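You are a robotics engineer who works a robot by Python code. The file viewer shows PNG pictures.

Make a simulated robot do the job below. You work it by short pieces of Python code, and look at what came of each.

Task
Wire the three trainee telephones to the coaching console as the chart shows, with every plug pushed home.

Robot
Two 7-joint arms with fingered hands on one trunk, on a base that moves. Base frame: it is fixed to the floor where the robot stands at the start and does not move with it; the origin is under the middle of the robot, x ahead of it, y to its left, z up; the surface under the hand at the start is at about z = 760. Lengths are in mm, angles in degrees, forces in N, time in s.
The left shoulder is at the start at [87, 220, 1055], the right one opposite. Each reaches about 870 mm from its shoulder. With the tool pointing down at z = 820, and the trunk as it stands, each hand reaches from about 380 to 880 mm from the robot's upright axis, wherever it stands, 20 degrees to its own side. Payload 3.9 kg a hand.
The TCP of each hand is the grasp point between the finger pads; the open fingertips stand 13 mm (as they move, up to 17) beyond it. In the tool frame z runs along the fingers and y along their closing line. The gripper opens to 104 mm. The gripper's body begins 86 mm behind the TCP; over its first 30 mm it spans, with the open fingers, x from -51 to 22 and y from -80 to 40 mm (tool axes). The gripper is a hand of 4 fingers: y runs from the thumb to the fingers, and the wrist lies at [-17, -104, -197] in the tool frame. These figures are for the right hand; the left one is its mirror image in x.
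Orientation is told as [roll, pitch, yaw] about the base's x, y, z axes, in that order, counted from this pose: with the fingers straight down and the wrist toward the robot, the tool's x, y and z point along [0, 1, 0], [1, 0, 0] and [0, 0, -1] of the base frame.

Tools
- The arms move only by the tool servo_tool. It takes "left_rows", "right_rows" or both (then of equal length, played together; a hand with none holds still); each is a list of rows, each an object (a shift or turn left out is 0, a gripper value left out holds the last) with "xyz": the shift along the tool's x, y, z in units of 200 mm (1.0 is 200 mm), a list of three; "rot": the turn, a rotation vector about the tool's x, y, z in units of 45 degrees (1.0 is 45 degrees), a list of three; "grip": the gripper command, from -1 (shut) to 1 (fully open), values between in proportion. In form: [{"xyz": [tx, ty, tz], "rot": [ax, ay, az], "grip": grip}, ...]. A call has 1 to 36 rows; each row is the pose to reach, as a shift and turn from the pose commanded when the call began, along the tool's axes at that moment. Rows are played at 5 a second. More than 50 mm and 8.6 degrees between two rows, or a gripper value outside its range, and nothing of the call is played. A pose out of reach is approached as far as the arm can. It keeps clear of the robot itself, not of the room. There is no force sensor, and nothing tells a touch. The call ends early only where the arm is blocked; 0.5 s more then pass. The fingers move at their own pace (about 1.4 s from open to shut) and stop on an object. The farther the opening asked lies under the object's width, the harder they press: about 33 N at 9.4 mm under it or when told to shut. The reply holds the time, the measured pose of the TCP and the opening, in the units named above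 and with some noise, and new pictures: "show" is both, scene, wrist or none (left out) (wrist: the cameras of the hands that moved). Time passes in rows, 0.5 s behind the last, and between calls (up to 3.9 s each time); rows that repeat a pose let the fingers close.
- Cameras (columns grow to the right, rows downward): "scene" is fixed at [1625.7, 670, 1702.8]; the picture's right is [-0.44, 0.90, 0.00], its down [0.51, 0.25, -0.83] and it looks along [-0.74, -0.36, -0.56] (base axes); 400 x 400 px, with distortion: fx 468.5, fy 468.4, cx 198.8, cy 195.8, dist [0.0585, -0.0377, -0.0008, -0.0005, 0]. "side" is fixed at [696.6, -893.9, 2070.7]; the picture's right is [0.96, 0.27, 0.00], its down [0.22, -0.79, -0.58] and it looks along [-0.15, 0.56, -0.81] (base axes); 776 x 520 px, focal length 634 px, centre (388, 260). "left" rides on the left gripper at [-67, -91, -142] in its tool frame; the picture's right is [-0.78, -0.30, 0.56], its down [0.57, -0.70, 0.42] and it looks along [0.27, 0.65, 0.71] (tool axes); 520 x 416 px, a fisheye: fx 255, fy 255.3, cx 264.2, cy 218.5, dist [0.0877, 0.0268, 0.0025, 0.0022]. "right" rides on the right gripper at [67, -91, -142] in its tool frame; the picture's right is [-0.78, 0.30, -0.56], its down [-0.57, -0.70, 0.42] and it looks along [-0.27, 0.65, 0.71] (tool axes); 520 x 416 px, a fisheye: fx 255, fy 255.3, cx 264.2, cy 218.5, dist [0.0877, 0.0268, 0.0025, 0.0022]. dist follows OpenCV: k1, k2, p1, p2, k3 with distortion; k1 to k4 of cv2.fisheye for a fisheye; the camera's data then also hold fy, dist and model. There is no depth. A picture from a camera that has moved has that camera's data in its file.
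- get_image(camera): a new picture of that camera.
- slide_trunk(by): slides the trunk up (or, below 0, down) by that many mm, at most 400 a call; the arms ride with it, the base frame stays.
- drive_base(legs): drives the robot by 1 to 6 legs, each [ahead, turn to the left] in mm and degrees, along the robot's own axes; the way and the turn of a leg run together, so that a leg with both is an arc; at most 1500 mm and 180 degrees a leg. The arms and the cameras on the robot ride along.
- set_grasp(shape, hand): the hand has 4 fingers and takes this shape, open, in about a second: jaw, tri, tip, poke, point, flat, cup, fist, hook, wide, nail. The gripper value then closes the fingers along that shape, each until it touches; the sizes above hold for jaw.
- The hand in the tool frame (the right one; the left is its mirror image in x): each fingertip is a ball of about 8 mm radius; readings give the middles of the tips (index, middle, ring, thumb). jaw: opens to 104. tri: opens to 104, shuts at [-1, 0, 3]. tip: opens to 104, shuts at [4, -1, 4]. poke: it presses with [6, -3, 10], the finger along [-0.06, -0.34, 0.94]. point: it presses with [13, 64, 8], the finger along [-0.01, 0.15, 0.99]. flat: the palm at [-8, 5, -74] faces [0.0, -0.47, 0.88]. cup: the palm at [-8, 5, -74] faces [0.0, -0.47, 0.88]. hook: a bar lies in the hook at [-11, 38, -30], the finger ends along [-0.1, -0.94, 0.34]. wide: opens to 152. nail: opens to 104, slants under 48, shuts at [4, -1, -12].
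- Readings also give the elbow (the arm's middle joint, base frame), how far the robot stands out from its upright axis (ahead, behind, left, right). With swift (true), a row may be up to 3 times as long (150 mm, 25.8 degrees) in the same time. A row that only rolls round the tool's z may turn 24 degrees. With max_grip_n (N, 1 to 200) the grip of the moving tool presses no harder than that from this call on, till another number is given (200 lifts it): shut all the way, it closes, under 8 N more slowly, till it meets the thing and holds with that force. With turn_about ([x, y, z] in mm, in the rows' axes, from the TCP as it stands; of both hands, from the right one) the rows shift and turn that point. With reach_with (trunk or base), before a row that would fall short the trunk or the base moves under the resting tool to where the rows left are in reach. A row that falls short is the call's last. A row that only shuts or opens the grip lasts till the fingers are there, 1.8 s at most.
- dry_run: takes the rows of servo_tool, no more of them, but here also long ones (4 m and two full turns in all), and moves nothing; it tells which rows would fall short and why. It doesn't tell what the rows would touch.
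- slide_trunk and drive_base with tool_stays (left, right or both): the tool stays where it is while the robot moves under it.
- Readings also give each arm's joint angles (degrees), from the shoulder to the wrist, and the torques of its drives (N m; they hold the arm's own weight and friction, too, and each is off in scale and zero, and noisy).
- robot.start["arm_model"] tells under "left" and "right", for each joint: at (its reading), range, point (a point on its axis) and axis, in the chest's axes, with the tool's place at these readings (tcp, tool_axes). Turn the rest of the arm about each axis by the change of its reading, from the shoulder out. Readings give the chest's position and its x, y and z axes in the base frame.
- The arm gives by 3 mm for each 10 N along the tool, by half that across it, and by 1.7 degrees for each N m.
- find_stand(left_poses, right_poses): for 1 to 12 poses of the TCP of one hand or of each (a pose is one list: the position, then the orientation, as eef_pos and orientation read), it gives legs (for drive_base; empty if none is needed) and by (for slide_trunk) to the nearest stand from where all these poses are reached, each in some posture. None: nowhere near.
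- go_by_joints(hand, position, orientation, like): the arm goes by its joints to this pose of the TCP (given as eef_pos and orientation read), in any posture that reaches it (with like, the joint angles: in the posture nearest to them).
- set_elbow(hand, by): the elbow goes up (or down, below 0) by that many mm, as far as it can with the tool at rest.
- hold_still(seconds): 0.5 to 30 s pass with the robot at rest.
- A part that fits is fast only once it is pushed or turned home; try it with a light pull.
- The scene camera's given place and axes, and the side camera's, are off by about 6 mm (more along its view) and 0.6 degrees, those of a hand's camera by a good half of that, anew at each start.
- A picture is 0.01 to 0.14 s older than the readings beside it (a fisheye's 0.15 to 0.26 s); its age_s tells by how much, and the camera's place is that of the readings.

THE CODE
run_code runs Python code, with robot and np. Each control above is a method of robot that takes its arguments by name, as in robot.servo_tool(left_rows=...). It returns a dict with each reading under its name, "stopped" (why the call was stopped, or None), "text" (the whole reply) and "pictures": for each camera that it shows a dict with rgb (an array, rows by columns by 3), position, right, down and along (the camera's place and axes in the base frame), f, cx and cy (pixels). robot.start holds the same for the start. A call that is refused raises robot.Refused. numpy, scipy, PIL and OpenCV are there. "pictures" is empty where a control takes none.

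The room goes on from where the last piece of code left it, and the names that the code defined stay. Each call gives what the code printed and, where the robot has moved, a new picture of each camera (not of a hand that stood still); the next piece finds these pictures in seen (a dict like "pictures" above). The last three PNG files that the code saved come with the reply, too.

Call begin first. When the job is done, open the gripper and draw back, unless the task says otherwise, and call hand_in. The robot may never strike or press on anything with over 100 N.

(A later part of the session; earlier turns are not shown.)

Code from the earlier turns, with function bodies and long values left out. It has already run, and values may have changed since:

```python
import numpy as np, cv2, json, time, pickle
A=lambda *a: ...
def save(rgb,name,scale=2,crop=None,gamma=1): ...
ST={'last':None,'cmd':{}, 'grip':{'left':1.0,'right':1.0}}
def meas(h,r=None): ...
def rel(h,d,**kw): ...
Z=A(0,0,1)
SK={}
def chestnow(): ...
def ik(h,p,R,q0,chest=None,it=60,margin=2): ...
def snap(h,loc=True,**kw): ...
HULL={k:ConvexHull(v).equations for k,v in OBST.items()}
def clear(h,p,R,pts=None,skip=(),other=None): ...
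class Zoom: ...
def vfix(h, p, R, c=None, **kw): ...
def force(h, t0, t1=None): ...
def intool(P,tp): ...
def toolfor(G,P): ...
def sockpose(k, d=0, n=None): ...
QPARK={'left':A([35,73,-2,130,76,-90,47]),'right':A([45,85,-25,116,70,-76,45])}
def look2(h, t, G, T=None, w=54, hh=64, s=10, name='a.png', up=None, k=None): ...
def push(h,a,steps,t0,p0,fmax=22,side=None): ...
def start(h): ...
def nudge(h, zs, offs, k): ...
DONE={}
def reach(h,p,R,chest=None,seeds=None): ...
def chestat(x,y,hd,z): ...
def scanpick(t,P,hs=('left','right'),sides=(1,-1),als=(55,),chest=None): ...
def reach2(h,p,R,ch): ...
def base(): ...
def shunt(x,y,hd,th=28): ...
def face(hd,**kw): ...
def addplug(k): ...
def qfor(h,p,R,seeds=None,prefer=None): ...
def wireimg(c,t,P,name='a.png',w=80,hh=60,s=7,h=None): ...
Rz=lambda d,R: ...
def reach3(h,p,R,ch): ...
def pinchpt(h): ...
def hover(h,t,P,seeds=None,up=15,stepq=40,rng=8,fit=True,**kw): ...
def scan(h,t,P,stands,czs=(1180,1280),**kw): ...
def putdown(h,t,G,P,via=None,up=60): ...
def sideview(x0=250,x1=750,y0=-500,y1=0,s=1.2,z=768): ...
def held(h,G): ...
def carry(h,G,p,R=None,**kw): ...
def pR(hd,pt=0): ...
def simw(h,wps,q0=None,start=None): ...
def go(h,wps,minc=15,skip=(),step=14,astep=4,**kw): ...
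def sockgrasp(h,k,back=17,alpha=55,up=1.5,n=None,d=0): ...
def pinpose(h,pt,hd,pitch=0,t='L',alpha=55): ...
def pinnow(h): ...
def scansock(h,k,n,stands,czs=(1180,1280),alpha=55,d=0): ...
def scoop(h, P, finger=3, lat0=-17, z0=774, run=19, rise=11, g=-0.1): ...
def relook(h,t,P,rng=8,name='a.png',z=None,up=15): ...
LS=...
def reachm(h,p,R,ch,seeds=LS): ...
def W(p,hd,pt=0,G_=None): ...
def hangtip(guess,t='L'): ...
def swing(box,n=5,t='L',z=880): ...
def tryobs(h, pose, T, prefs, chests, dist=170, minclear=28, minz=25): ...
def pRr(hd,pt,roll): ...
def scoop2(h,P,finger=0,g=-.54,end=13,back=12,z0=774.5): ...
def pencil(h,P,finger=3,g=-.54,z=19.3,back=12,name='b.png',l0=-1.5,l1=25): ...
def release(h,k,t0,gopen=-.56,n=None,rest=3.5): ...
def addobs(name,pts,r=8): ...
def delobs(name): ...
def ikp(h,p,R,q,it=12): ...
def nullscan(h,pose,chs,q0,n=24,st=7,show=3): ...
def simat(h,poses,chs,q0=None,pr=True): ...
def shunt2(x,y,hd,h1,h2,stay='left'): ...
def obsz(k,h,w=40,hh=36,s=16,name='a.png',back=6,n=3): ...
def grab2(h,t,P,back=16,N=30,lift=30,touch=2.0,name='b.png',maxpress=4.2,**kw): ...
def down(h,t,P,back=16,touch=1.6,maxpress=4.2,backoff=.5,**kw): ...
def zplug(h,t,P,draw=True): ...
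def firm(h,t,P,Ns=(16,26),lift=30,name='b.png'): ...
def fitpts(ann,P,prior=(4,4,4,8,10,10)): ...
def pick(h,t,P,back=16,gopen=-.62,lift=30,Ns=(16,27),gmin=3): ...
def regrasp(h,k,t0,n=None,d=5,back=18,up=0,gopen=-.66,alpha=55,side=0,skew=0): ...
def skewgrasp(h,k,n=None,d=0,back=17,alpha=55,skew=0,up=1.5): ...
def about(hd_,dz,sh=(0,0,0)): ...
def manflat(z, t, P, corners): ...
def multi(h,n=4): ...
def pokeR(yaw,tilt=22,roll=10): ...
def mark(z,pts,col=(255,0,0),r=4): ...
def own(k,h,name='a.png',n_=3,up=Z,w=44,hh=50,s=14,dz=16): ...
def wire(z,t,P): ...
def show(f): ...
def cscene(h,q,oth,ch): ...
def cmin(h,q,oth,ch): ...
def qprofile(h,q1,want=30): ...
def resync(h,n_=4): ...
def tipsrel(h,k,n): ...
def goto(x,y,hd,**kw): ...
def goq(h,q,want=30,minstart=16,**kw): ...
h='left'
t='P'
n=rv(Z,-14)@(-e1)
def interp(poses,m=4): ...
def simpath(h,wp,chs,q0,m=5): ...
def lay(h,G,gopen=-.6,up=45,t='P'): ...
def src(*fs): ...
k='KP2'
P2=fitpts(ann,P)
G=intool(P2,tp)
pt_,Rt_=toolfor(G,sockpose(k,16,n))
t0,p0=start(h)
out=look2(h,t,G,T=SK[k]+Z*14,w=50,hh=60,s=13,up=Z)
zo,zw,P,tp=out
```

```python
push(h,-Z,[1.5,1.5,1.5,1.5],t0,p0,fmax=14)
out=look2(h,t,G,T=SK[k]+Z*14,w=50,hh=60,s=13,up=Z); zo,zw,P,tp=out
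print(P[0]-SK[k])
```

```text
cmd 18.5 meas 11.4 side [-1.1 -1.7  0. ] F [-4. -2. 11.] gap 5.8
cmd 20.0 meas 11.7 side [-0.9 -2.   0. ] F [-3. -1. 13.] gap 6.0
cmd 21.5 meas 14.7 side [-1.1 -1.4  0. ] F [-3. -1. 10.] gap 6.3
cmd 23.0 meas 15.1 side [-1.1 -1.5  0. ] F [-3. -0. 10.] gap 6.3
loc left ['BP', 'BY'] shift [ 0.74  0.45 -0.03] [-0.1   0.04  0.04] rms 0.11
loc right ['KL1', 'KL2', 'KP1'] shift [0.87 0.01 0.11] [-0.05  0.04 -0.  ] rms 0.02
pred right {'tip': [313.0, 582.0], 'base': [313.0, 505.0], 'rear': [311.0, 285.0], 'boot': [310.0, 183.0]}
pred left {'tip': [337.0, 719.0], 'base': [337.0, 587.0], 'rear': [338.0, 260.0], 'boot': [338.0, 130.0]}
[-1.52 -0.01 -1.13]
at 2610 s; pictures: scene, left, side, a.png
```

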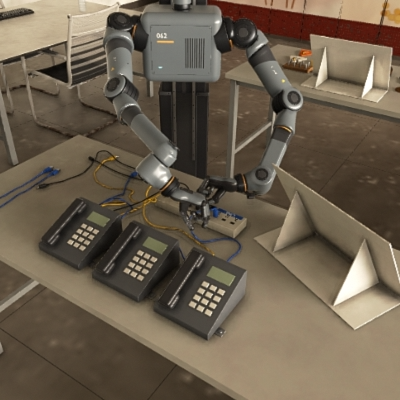

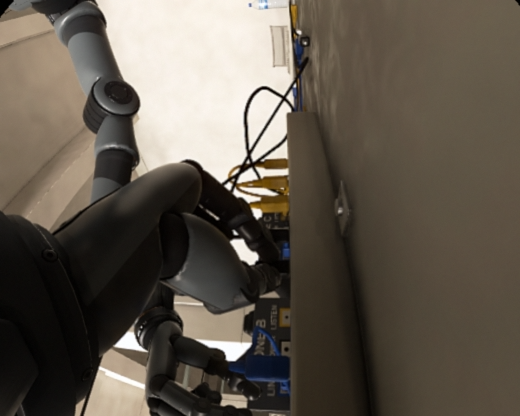

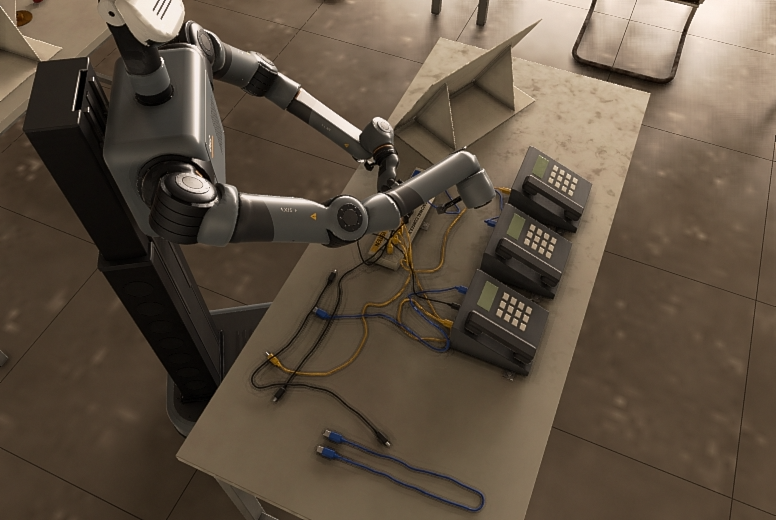

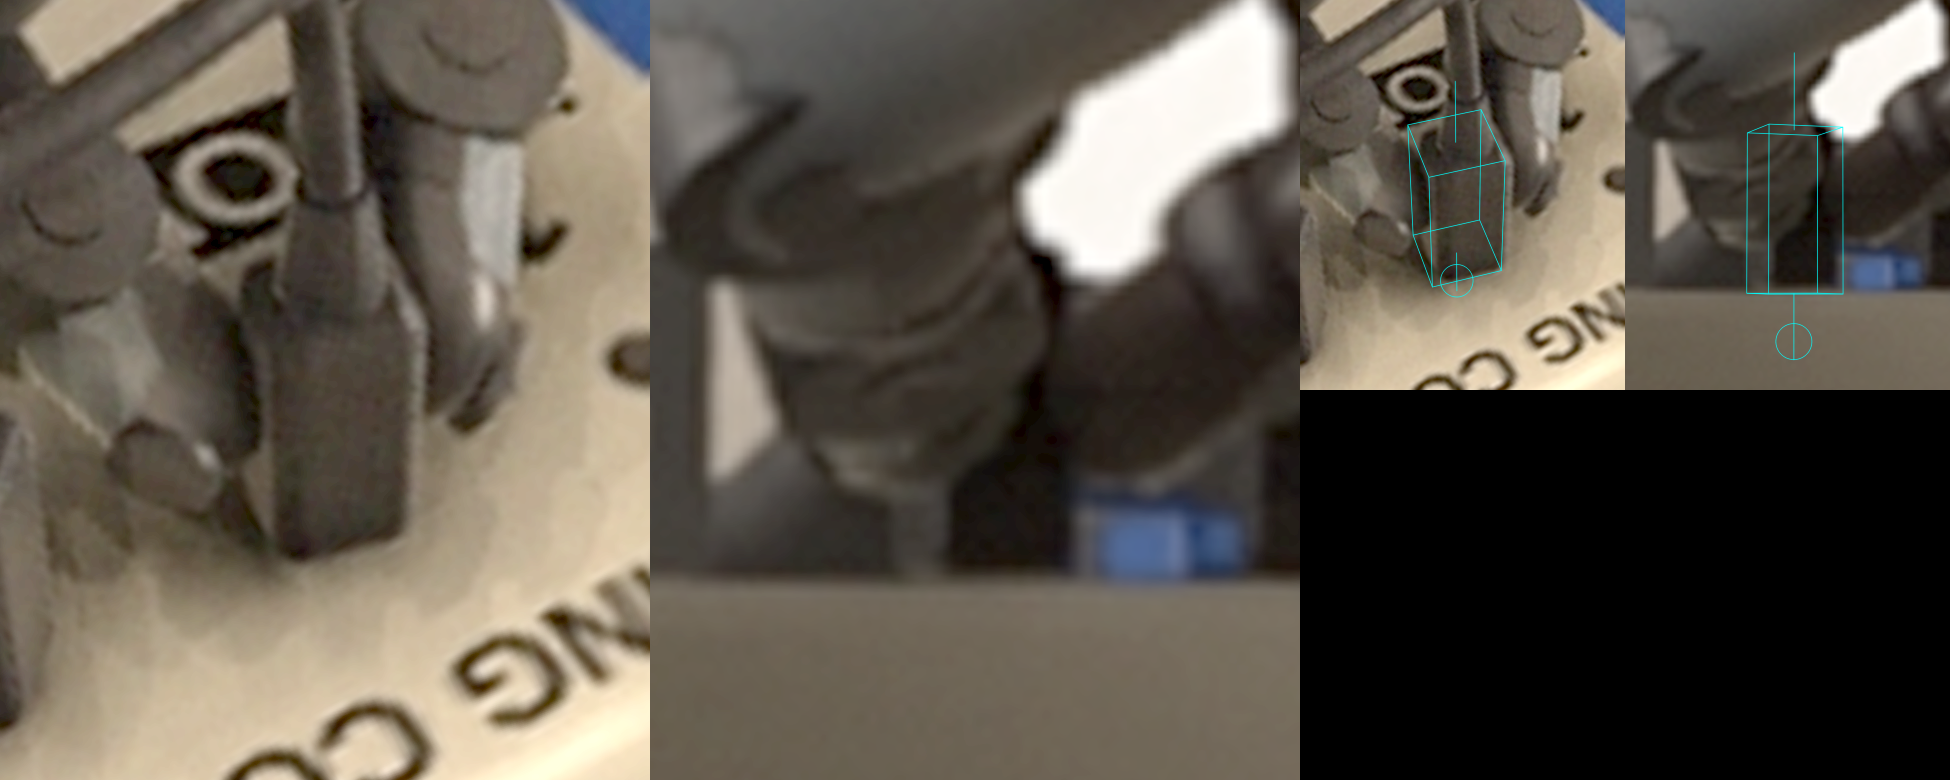

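```python
push(h,-Z,[1.5,1.5,1.5,1.5,1.5],t0,p0,fmax=16)
out=look2(h,t,G,T=SK[k]+Z*14,w=50,hh=60,s=13,up=Z); zo,zw,P,tp=out
print(P[0]-SK[k])
```

```text
cmd 24.5 meas 16.2 side [-2.3 -0.5  0. ] F [-3. -1. 12.] gap 6.3
cmd 26.0 meas 16.7 side [-2.2 -0.5  0. ] F [-4. -2. 16.] gap 6.3
cmd 27.5 meas 20.1 side [-2.8  0.7  0. ] F [-5. -1. 13.] gap 6.4
cmd 29.0 meas 20.2 side [-2.9  0.7  0. ] F [-6.  0. 15.] gap 6.2
cmd 30.5 meas 20.6 side [-2.7  0.9  0. ] F [-6.  0. 17.] gap 6.1
force limit
no sockets seen
loc right ['KL1', 'KL2', 'KP1'] shift [ 1.25  0.86 -0.61] [-0.04  0.03 -0.02] rms 0.02
pred right {'tip': [306.0, 613.0], 'base': [305.0, 538.0], 'rear': [305.0, 324.0], 'boot': [305.0, 226.0]}
pred left {'tip': [346.0, 773.0], 'base': [346.0, 640.0], 'rear': [344.0, 312.0], 'boot': [343.0, 183.0]}
[-1.71 -0.65 -5.16]
at 2614 s; pictures: scene, left, side, a.png
```

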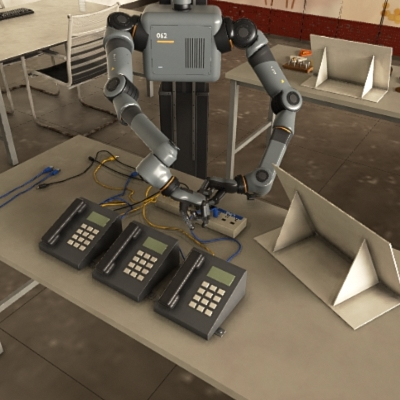

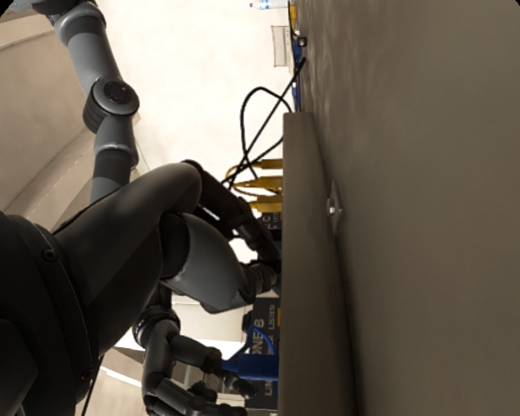

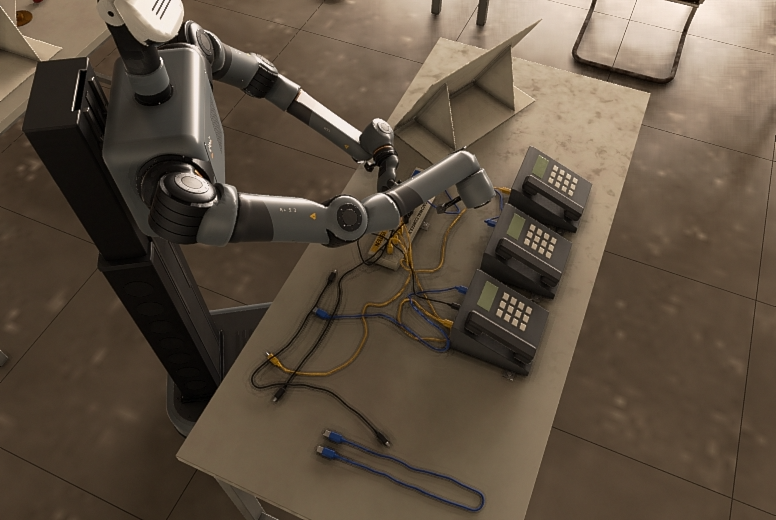

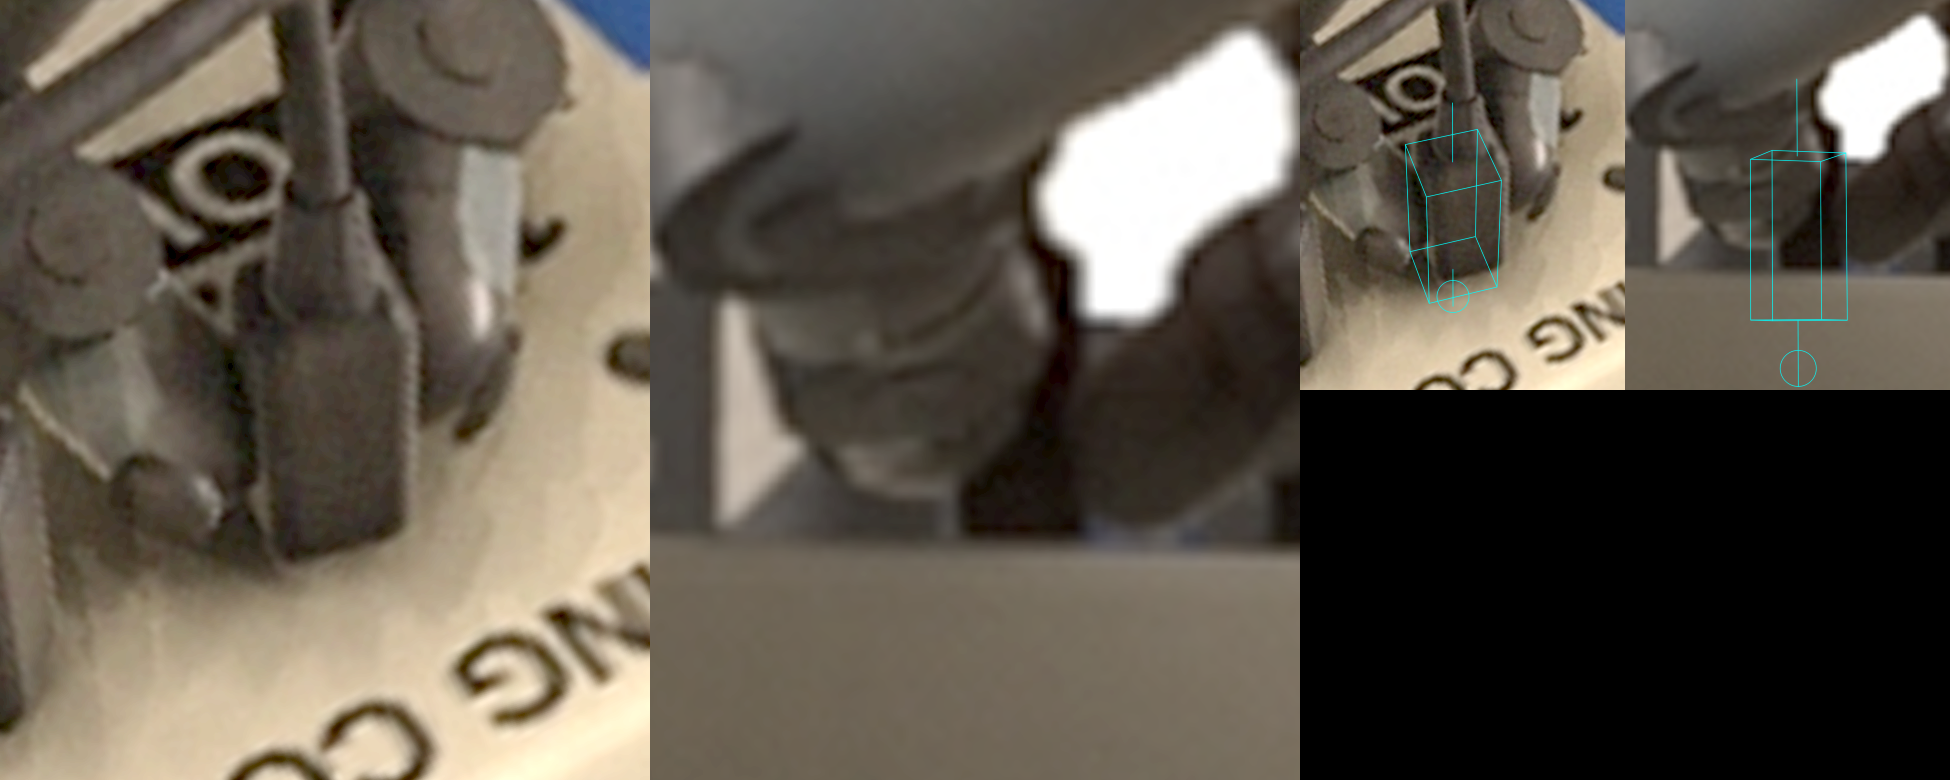

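```python
release(h,k,t0,gopen=-.68)
print(force(h,t0))
tipsrel(h,k,n)
out=look2(h,t,G,T=SK[k]+Z*14,w=70,hh=60,s=9,up=Z); zo,zw,P,tp=out
```

```text
F before opening [-1.56 -1.88  1.66]
open 16.4
[0.04 0.59 0.94]
index out 12.6  y 12.9  n 2.5
thumb out 8.6  y -19.1  n 4.7
loc left ['BP', 'BY'] shift [ 0.36  0.6  -0.19] [-0.1  -0.01 -0.04] rms 0.08
loc right ['KL1', 'KL2'] shift [0.57 0.44 0.02] [-0.02  0.03 -0.01] rms 0.03
pred right {'tip': [324.0, 412.0], 'base': [325.0, 360.0], 'rear': [326.0, 209.0], 'boot': [327.0, 140.0]}
pred left {'tip': [304.0, 513.0], 'base': [304.0, 421.0], 'rear': [303.0, 194.0], 'boot': [303.0, 105.0]}
at 2620 s; pictures: scene, left, side, a.png
```

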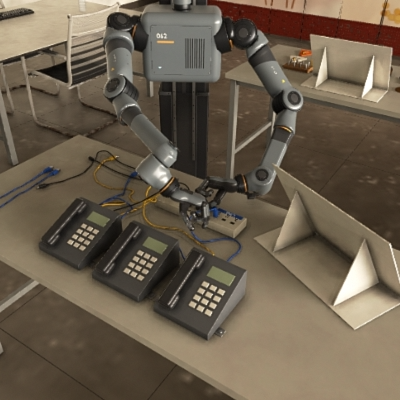

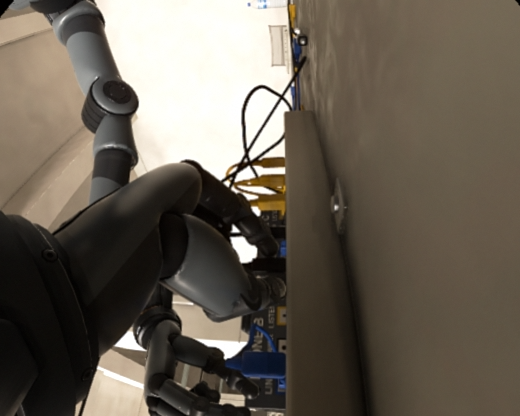

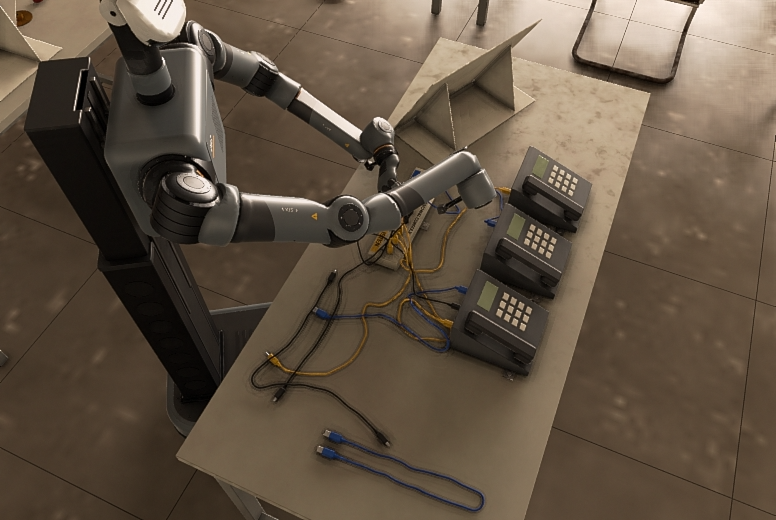

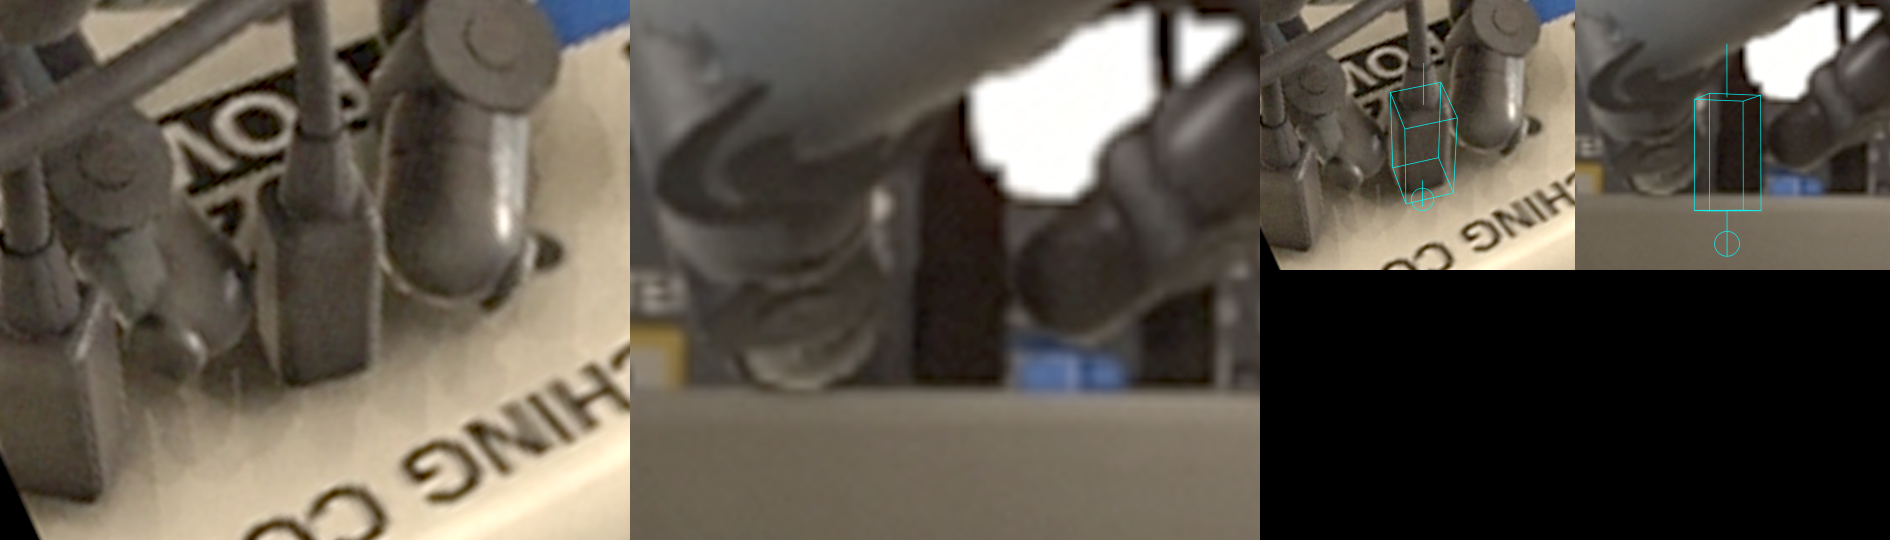

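```python
rel(h,Z*6,quiet=True,step=3); rel(h,n*35+Z*6,quiet=True,step=5,hold=1)
print(force(h,t0))
DONE['KP2']='K3b'; addplug('KP2')
c=snap('right'); save(c['rgb'],'a.png',scale=2,gamma=.7)
c=snap('left'); save(c['rgb'],'b.png',scale=2,gamma=.7)
```

```text
[ 0.74 -0.41  0.78]
loc right ['KL1', 'KL2', 'KP1'] shift [0.62 0.25 0.1 ] [-0.02  0.04 -0.01] rms 0.03
loc left ['BP', 'BY'] shift [0.03 0.49 0.54] [-0.05 -0.05  0.04] rms 0.04
at 2625 s; pictures: scene, left, side, a.png, b.png
```

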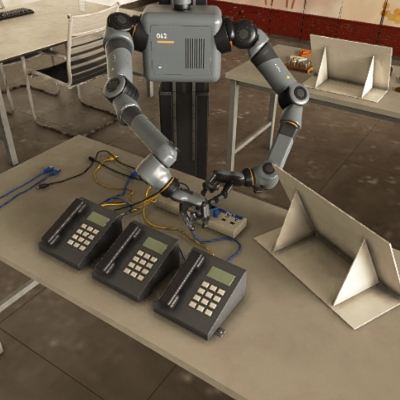

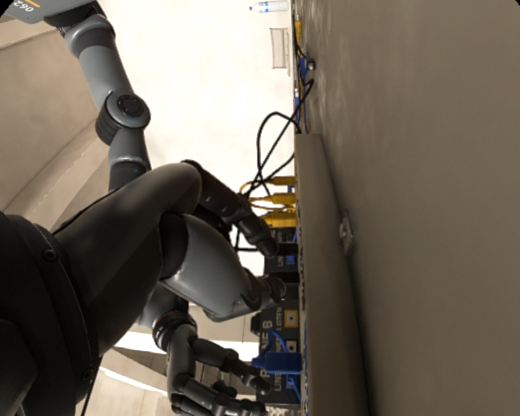

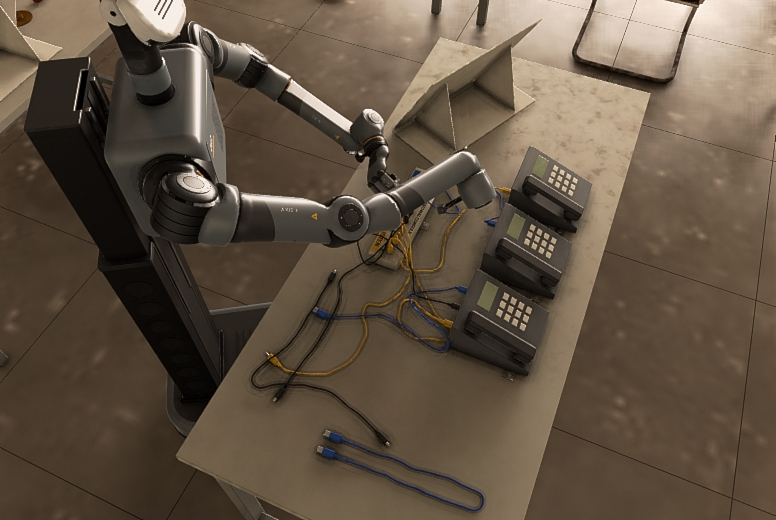

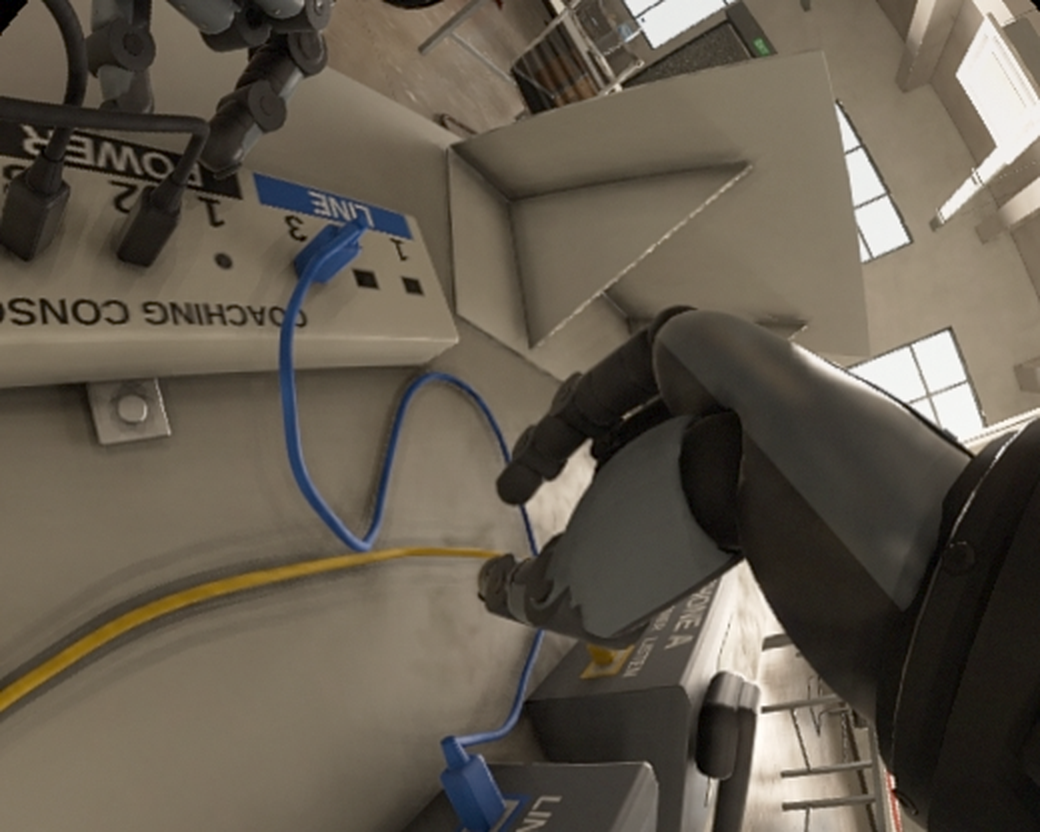

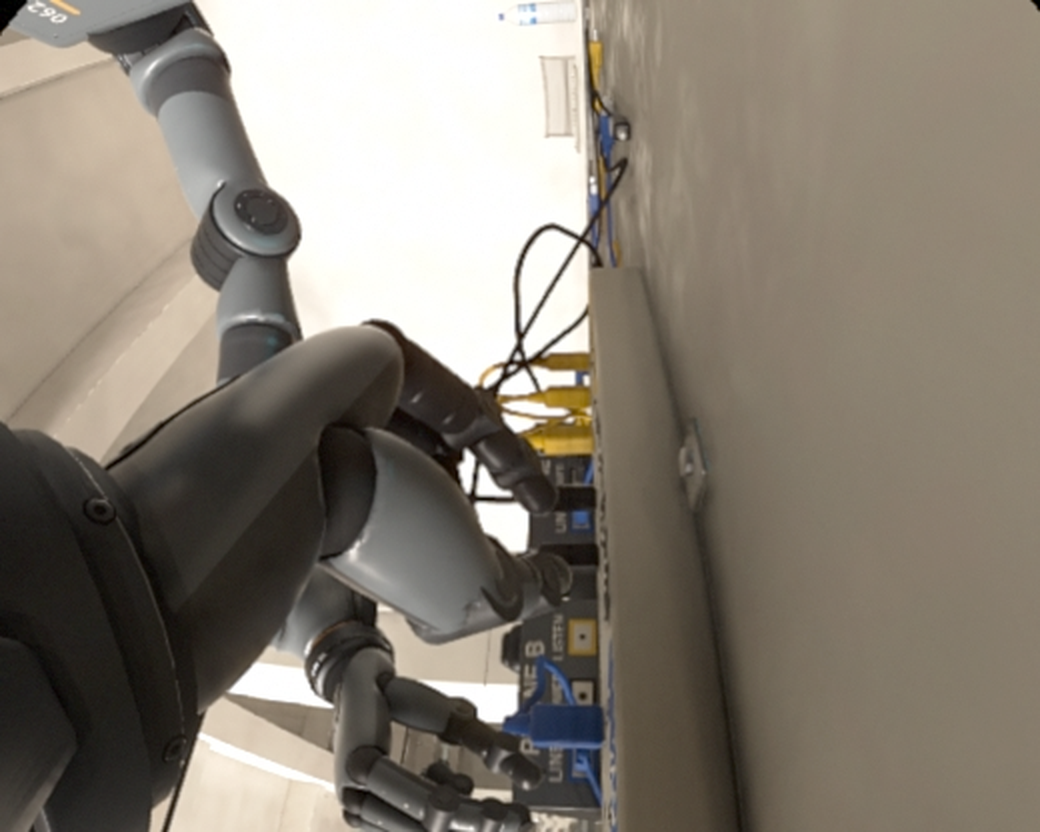

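```python
rel(h,n*20+Z*3,quiet=True,step=6,hold=1)
c=multi('left',4)
z=Zoom(c,SK['KP3']+Z*15,w=150,h=60,s=12,up=Z); save(z.im,'a.png',scale=1,gamma=.7)
print(c['position'])
```

```text
[279.44 270.34 807.05]
at 2627 s; pictures: scene, left, side, a.png
```

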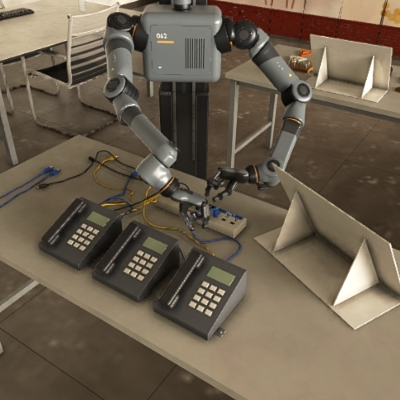

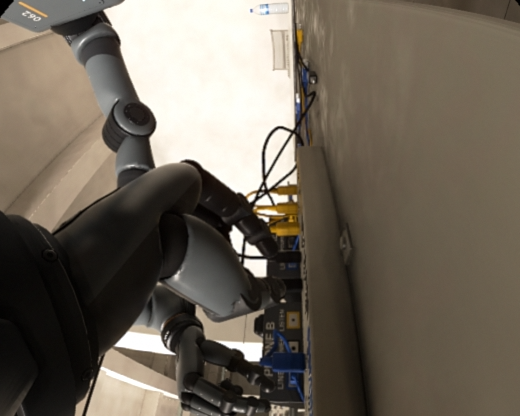

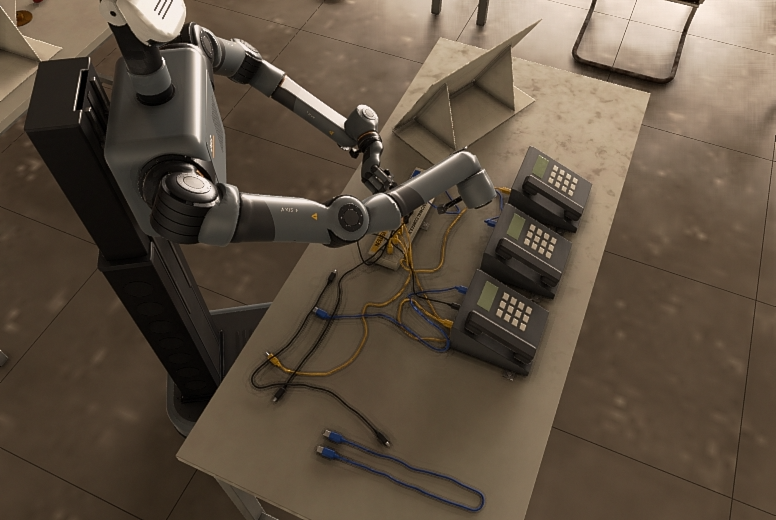

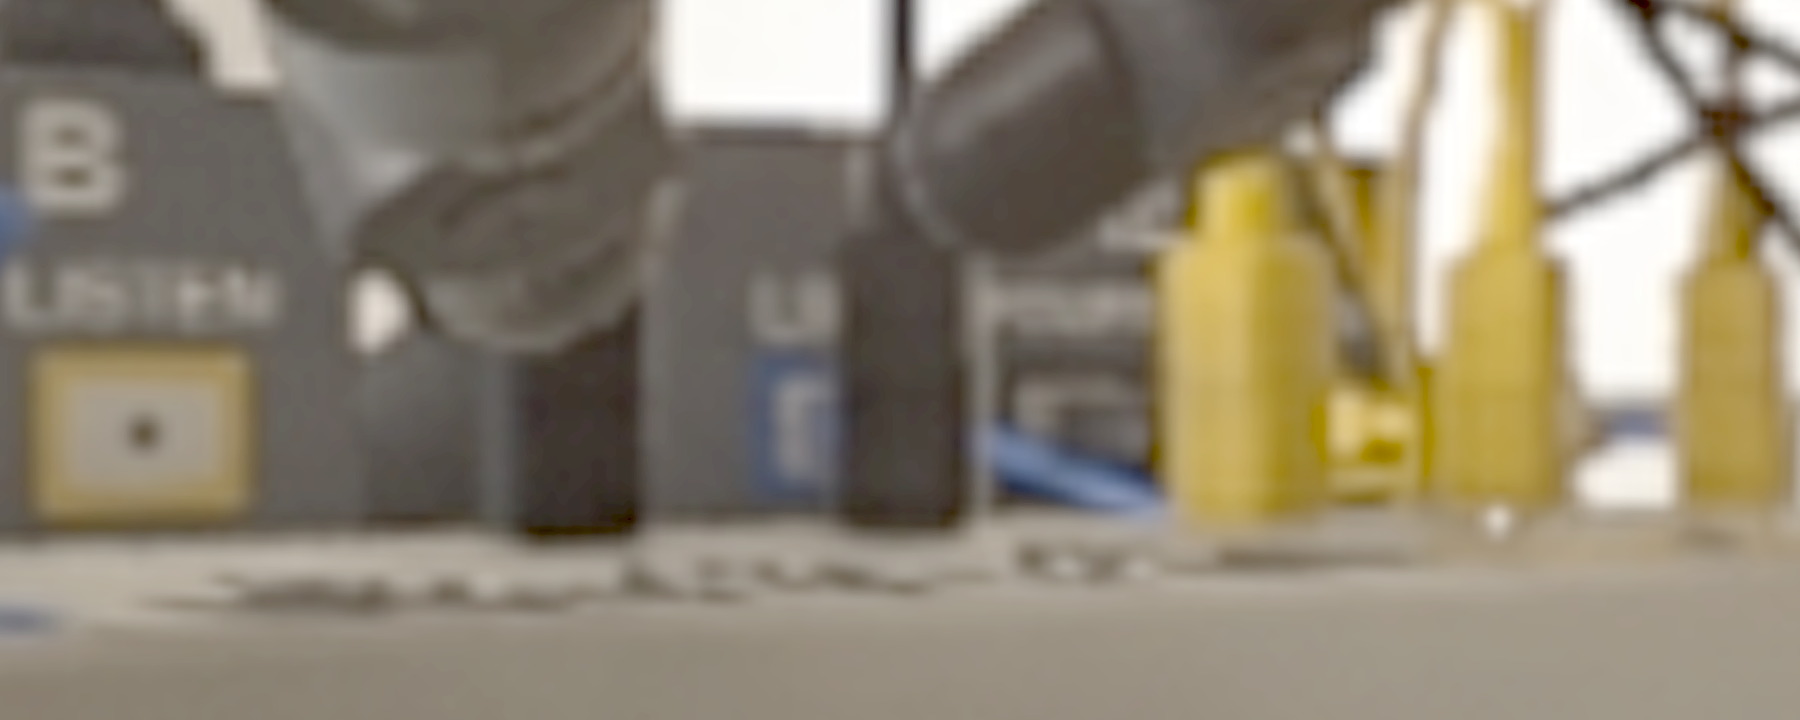

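```python
z=Zoom(c,SK['KY2']+Z*12,w=80,h=44,s=22,up=Z)
pts=[SK[a]+Z*d_ for a in ('KY1','KY2','KY3') for d_ in (0,25.5)]
save(mark(z,pts,r=10),'a.png',scale=1,gamma=.9)
print([z.px(p_).round() for p_ in pts])
```

```text
[array([346., 770.]), array([346., 164.]), array([879., 747.]), array([880., 186.]), array([1338.,  728.]), array([1338.,  206.])]
at 2627 s; pictures: a.png
```

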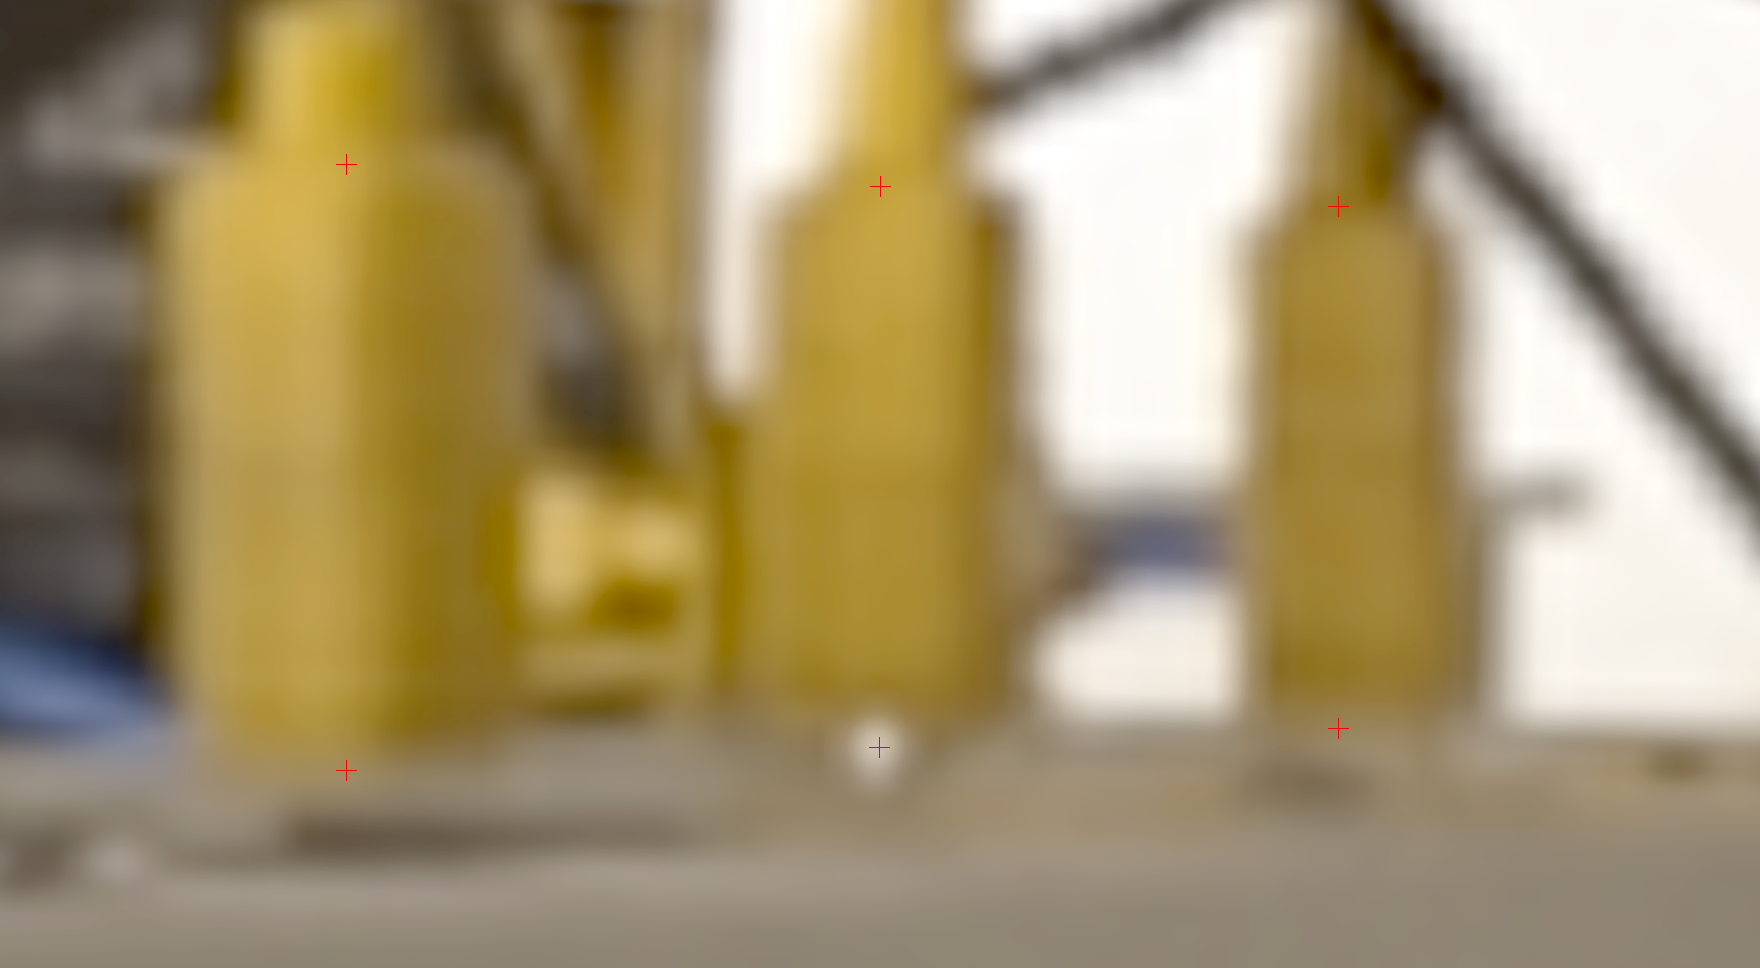

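```python
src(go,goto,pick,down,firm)
print(QPARK, base(), chestnow()[0] if isinstance(chestnow(),tuple) else chestnow())
print(list(HULL.keys()))
print(clear('left',*meas('left')))
print(clear('right',*meas('right')))
```

```text
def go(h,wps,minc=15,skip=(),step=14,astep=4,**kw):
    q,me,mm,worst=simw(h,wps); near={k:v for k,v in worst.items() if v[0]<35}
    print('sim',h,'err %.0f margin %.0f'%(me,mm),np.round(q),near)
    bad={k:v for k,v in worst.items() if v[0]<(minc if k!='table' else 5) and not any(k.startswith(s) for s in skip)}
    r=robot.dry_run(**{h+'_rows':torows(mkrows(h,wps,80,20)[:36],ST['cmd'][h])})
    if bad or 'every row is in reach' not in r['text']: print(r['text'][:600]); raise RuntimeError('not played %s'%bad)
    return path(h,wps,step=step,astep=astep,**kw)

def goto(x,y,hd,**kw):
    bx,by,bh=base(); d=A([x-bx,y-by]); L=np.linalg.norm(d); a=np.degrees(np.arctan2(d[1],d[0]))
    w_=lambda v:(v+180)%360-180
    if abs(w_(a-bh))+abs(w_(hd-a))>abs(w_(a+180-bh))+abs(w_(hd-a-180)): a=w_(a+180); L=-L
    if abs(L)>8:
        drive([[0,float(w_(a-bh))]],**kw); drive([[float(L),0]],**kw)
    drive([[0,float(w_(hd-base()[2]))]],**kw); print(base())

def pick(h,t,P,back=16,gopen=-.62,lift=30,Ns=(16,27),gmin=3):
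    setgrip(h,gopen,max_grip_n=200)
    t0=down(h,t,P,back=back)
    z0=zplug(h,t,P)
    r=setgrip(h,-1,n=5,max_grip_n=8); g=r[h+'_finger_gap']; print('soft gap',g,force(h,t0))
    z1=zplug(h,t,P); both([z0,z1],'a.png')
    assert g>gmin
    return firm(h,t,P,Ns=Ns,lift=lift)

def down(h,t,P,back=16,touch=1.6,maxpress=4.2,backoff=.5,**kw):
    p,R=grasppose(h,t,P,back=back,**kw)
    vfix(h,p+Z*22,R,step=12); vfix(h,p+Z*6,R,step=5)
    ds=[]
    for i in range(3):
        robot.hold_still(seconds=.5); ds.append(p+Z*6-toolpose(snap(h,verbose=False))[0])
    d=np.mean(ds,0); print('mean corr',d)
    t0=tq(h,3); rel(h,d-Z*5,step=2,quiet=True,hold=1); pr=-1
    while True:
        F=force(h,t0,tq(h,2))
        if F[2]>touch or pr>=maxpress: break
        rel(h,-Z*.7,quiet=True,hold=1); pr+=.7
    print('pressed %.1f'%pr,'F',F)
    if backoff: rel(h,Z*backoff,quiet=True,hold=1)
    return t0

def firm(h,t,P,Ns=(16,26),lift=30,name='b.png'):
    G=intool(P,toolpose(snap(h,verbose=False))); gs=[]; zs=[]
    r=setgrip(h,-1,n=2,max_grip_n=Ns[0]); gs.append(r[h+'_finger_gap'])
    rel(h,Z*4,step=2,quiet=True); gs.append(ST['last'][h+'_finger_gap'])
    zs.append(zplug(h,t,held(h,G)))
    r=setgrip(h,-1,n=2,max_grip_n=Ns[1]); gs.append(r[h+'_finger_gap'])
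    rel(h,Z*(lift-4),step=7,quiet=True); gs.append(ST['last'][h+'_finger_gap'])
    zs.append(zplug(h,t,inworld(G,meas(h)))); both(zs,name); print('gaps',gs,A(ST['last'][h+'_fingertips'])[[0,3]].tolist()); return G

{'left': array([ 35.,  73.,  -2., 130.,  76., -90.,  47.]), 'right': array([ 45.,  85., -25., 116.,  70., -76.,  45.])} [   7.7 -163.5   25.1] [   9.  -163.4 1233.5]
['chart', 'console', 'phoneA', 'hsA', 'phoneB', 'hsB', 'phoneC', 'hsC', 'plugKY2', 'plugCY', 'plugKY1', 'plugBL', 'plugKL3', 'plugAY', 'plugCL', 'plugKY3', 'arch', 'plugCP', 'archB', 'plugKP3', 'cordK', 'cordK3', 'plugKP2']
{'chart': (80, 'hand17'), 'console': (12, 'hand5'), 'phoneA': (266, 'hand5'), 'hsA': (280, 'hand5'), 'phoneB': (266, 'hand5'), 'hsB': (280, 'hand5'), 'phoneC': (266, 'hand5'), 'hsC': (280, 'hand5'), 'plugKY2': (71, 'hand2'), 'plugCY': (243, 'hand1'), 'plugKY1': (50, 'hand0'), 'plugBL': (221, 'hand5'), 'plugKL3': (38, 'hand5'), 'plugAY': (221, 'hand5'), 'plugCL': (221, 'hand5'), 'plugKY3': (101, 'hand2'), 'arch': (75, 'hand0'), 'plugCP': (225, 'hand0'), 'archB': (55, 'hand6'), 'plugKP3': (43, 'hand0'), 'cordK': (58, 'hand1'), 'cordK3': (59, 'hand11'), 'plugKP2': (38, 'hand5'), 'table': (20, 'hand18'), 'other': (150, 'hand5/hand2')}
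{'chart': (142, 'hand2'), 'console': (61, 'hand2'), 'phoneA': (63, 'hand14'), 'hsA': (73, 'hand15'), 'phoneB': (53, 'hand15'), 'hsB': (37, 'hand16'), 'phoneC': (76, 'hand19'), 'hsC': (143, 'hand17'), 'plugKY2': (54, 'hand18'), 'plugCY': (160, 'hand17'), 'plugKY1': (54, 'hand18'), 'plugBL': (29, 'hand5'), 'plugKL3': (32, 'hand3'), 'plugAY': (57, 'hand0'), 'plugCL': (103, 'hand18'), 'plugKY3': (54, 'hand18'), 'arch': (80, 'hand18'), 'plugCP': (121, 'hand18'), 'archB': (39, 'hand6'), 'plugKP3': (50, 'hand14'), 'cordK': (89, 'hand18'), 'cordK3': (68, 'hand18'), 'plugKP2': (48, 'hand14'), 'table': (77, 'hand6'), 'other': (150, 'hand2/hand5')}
at 2627 s; pictures: none, as the robot has not moved
```

```python
pl,Rl=ST['cmd']['left']; pr_,Rr_=ST['cmd']['right']
go('left',[(pl+Z*30+n*10,Rl),(pl+Z*110+n*25,Rl)],minc=8)
go('right',[(pr_+Z*110,Rr_)],minc=20)
print(clear('left',*meas('left'))['chart'],clear('right',*meas('right'))['chart'])
```

```text
sim left err 0 margin 45 [ 11.  65. -43.  99. -25.  50.  12.] {'console': (27, 'hand5')}
left t 2628.7 pos [396.9 159.3 932.2] rpy [  59.2  -19.7 -100.3] gap 16.3 err [ 0.76 -1.58 -0.68] [-0.02  0.    0.02] 
   q [ 10.8  65.  -42.6  98.9 -25.1  49.8  12.1] elbow [ -70.8  323.3 1099.3] stopped None
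sim right err 0 margin 35 [ 66.  21. -52.  60.  91. -53. -62.] {}
right t 2630.9 pos [610.3 194.4 947.7] rpy [-17.1  -9.  117.9] gap 20.6 err [ 0.69 -0.66  1.54] [ 0.24 -0.07 -0.12] 
   q [ 63.9  20.1 -49.2  60.7  87.8 -53.9 -62.1] elbow [ 436.1 -229.9 1141.2] stopped None
(87, 'hand17') (162, 'hand2')
at 2631 s; pictures: scene, right, left, side
```

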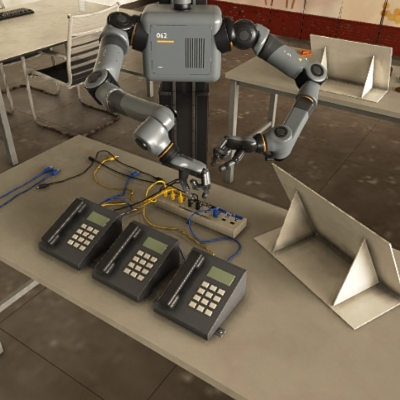

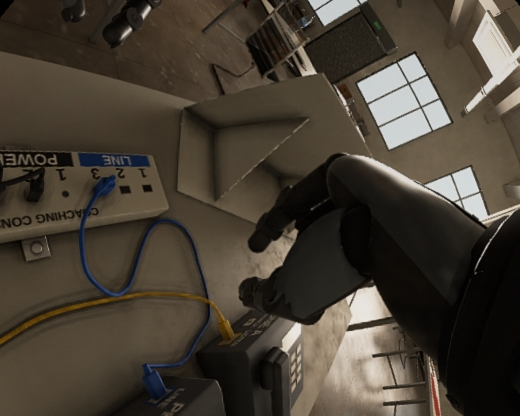

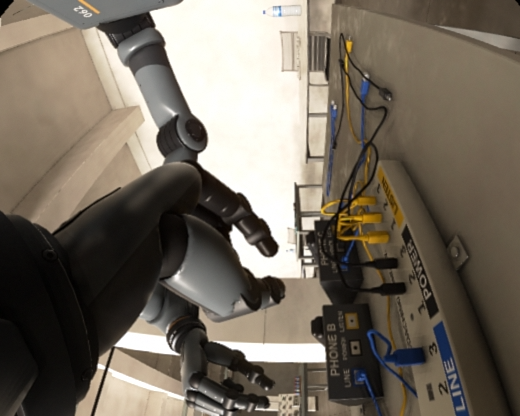

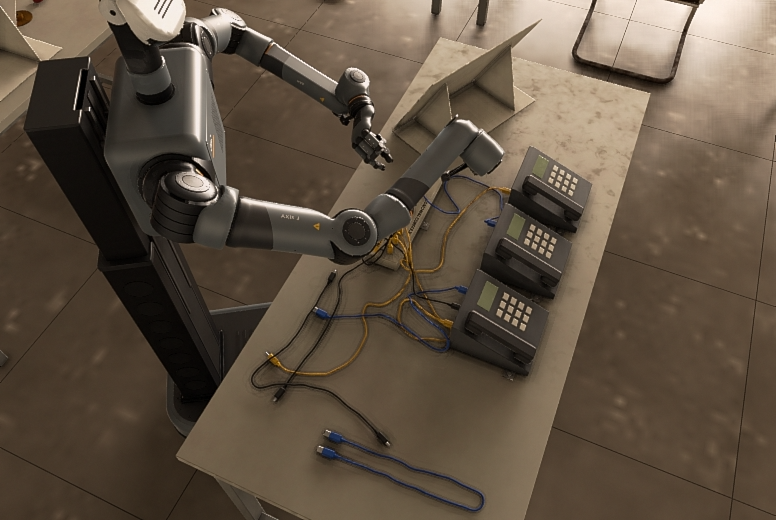

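```python
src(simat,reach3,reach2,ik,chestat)
print(np.round(meas('right')[0]), LS)
```

```text
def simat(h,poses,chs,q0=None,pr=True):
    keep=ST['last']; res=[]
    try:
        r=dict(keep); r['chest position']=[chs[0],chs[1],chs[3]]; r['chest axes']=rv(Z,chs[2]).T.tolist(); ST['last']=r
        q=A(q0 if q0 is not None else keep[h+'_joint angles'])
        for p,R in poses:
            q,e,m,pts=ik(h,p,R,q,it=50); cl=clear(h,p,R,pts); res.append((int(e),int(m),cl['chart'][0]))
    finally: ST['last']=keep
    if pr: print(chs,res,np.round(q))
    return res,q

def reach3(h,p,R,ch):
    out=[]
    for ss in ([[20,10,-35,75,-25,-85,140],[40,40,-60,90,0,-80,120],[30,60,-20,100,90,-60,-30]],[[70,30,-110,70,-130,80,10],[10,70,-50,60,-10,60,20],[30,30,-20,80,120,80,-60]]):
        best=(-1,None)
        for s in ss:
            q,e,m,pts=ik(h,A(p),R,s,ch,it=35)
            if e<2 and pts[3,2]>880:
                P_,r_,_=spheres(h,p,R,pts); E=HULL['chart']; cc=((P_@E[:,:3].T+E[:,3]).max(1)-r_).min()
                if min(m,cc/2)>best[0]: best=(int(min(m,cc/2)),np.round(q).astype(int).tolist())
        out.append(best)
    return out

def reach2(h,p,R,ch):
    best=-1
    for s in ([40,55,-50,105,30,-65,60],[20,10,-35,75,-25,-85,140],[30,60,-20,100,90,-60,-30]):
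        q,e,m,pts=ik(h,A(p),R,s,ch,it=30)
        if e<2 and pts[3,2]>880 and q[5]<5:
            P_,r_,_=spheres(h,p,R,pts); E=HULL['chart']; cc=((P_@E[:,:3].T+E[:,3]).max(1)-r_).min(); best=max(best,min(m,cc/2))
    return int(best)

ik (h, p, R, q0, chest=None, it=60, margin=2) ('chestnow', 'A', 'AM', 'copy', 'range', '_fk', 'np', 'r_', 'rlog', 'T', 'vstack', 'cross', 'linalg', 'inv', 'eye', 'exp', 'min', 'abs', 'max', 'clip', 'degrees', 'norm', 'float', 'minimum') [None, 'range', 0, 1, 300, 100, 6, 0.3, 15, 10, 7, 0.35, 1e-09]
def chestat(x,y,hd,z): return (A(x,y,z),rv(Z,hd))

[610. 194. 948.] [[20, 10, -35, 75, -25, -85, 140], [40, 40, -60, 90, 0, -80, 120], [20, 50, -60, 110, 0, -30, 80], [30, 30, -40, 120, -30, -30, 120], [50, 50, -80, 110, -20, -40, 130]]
at 2631 s; pictures: none, as the robot has not moved
```

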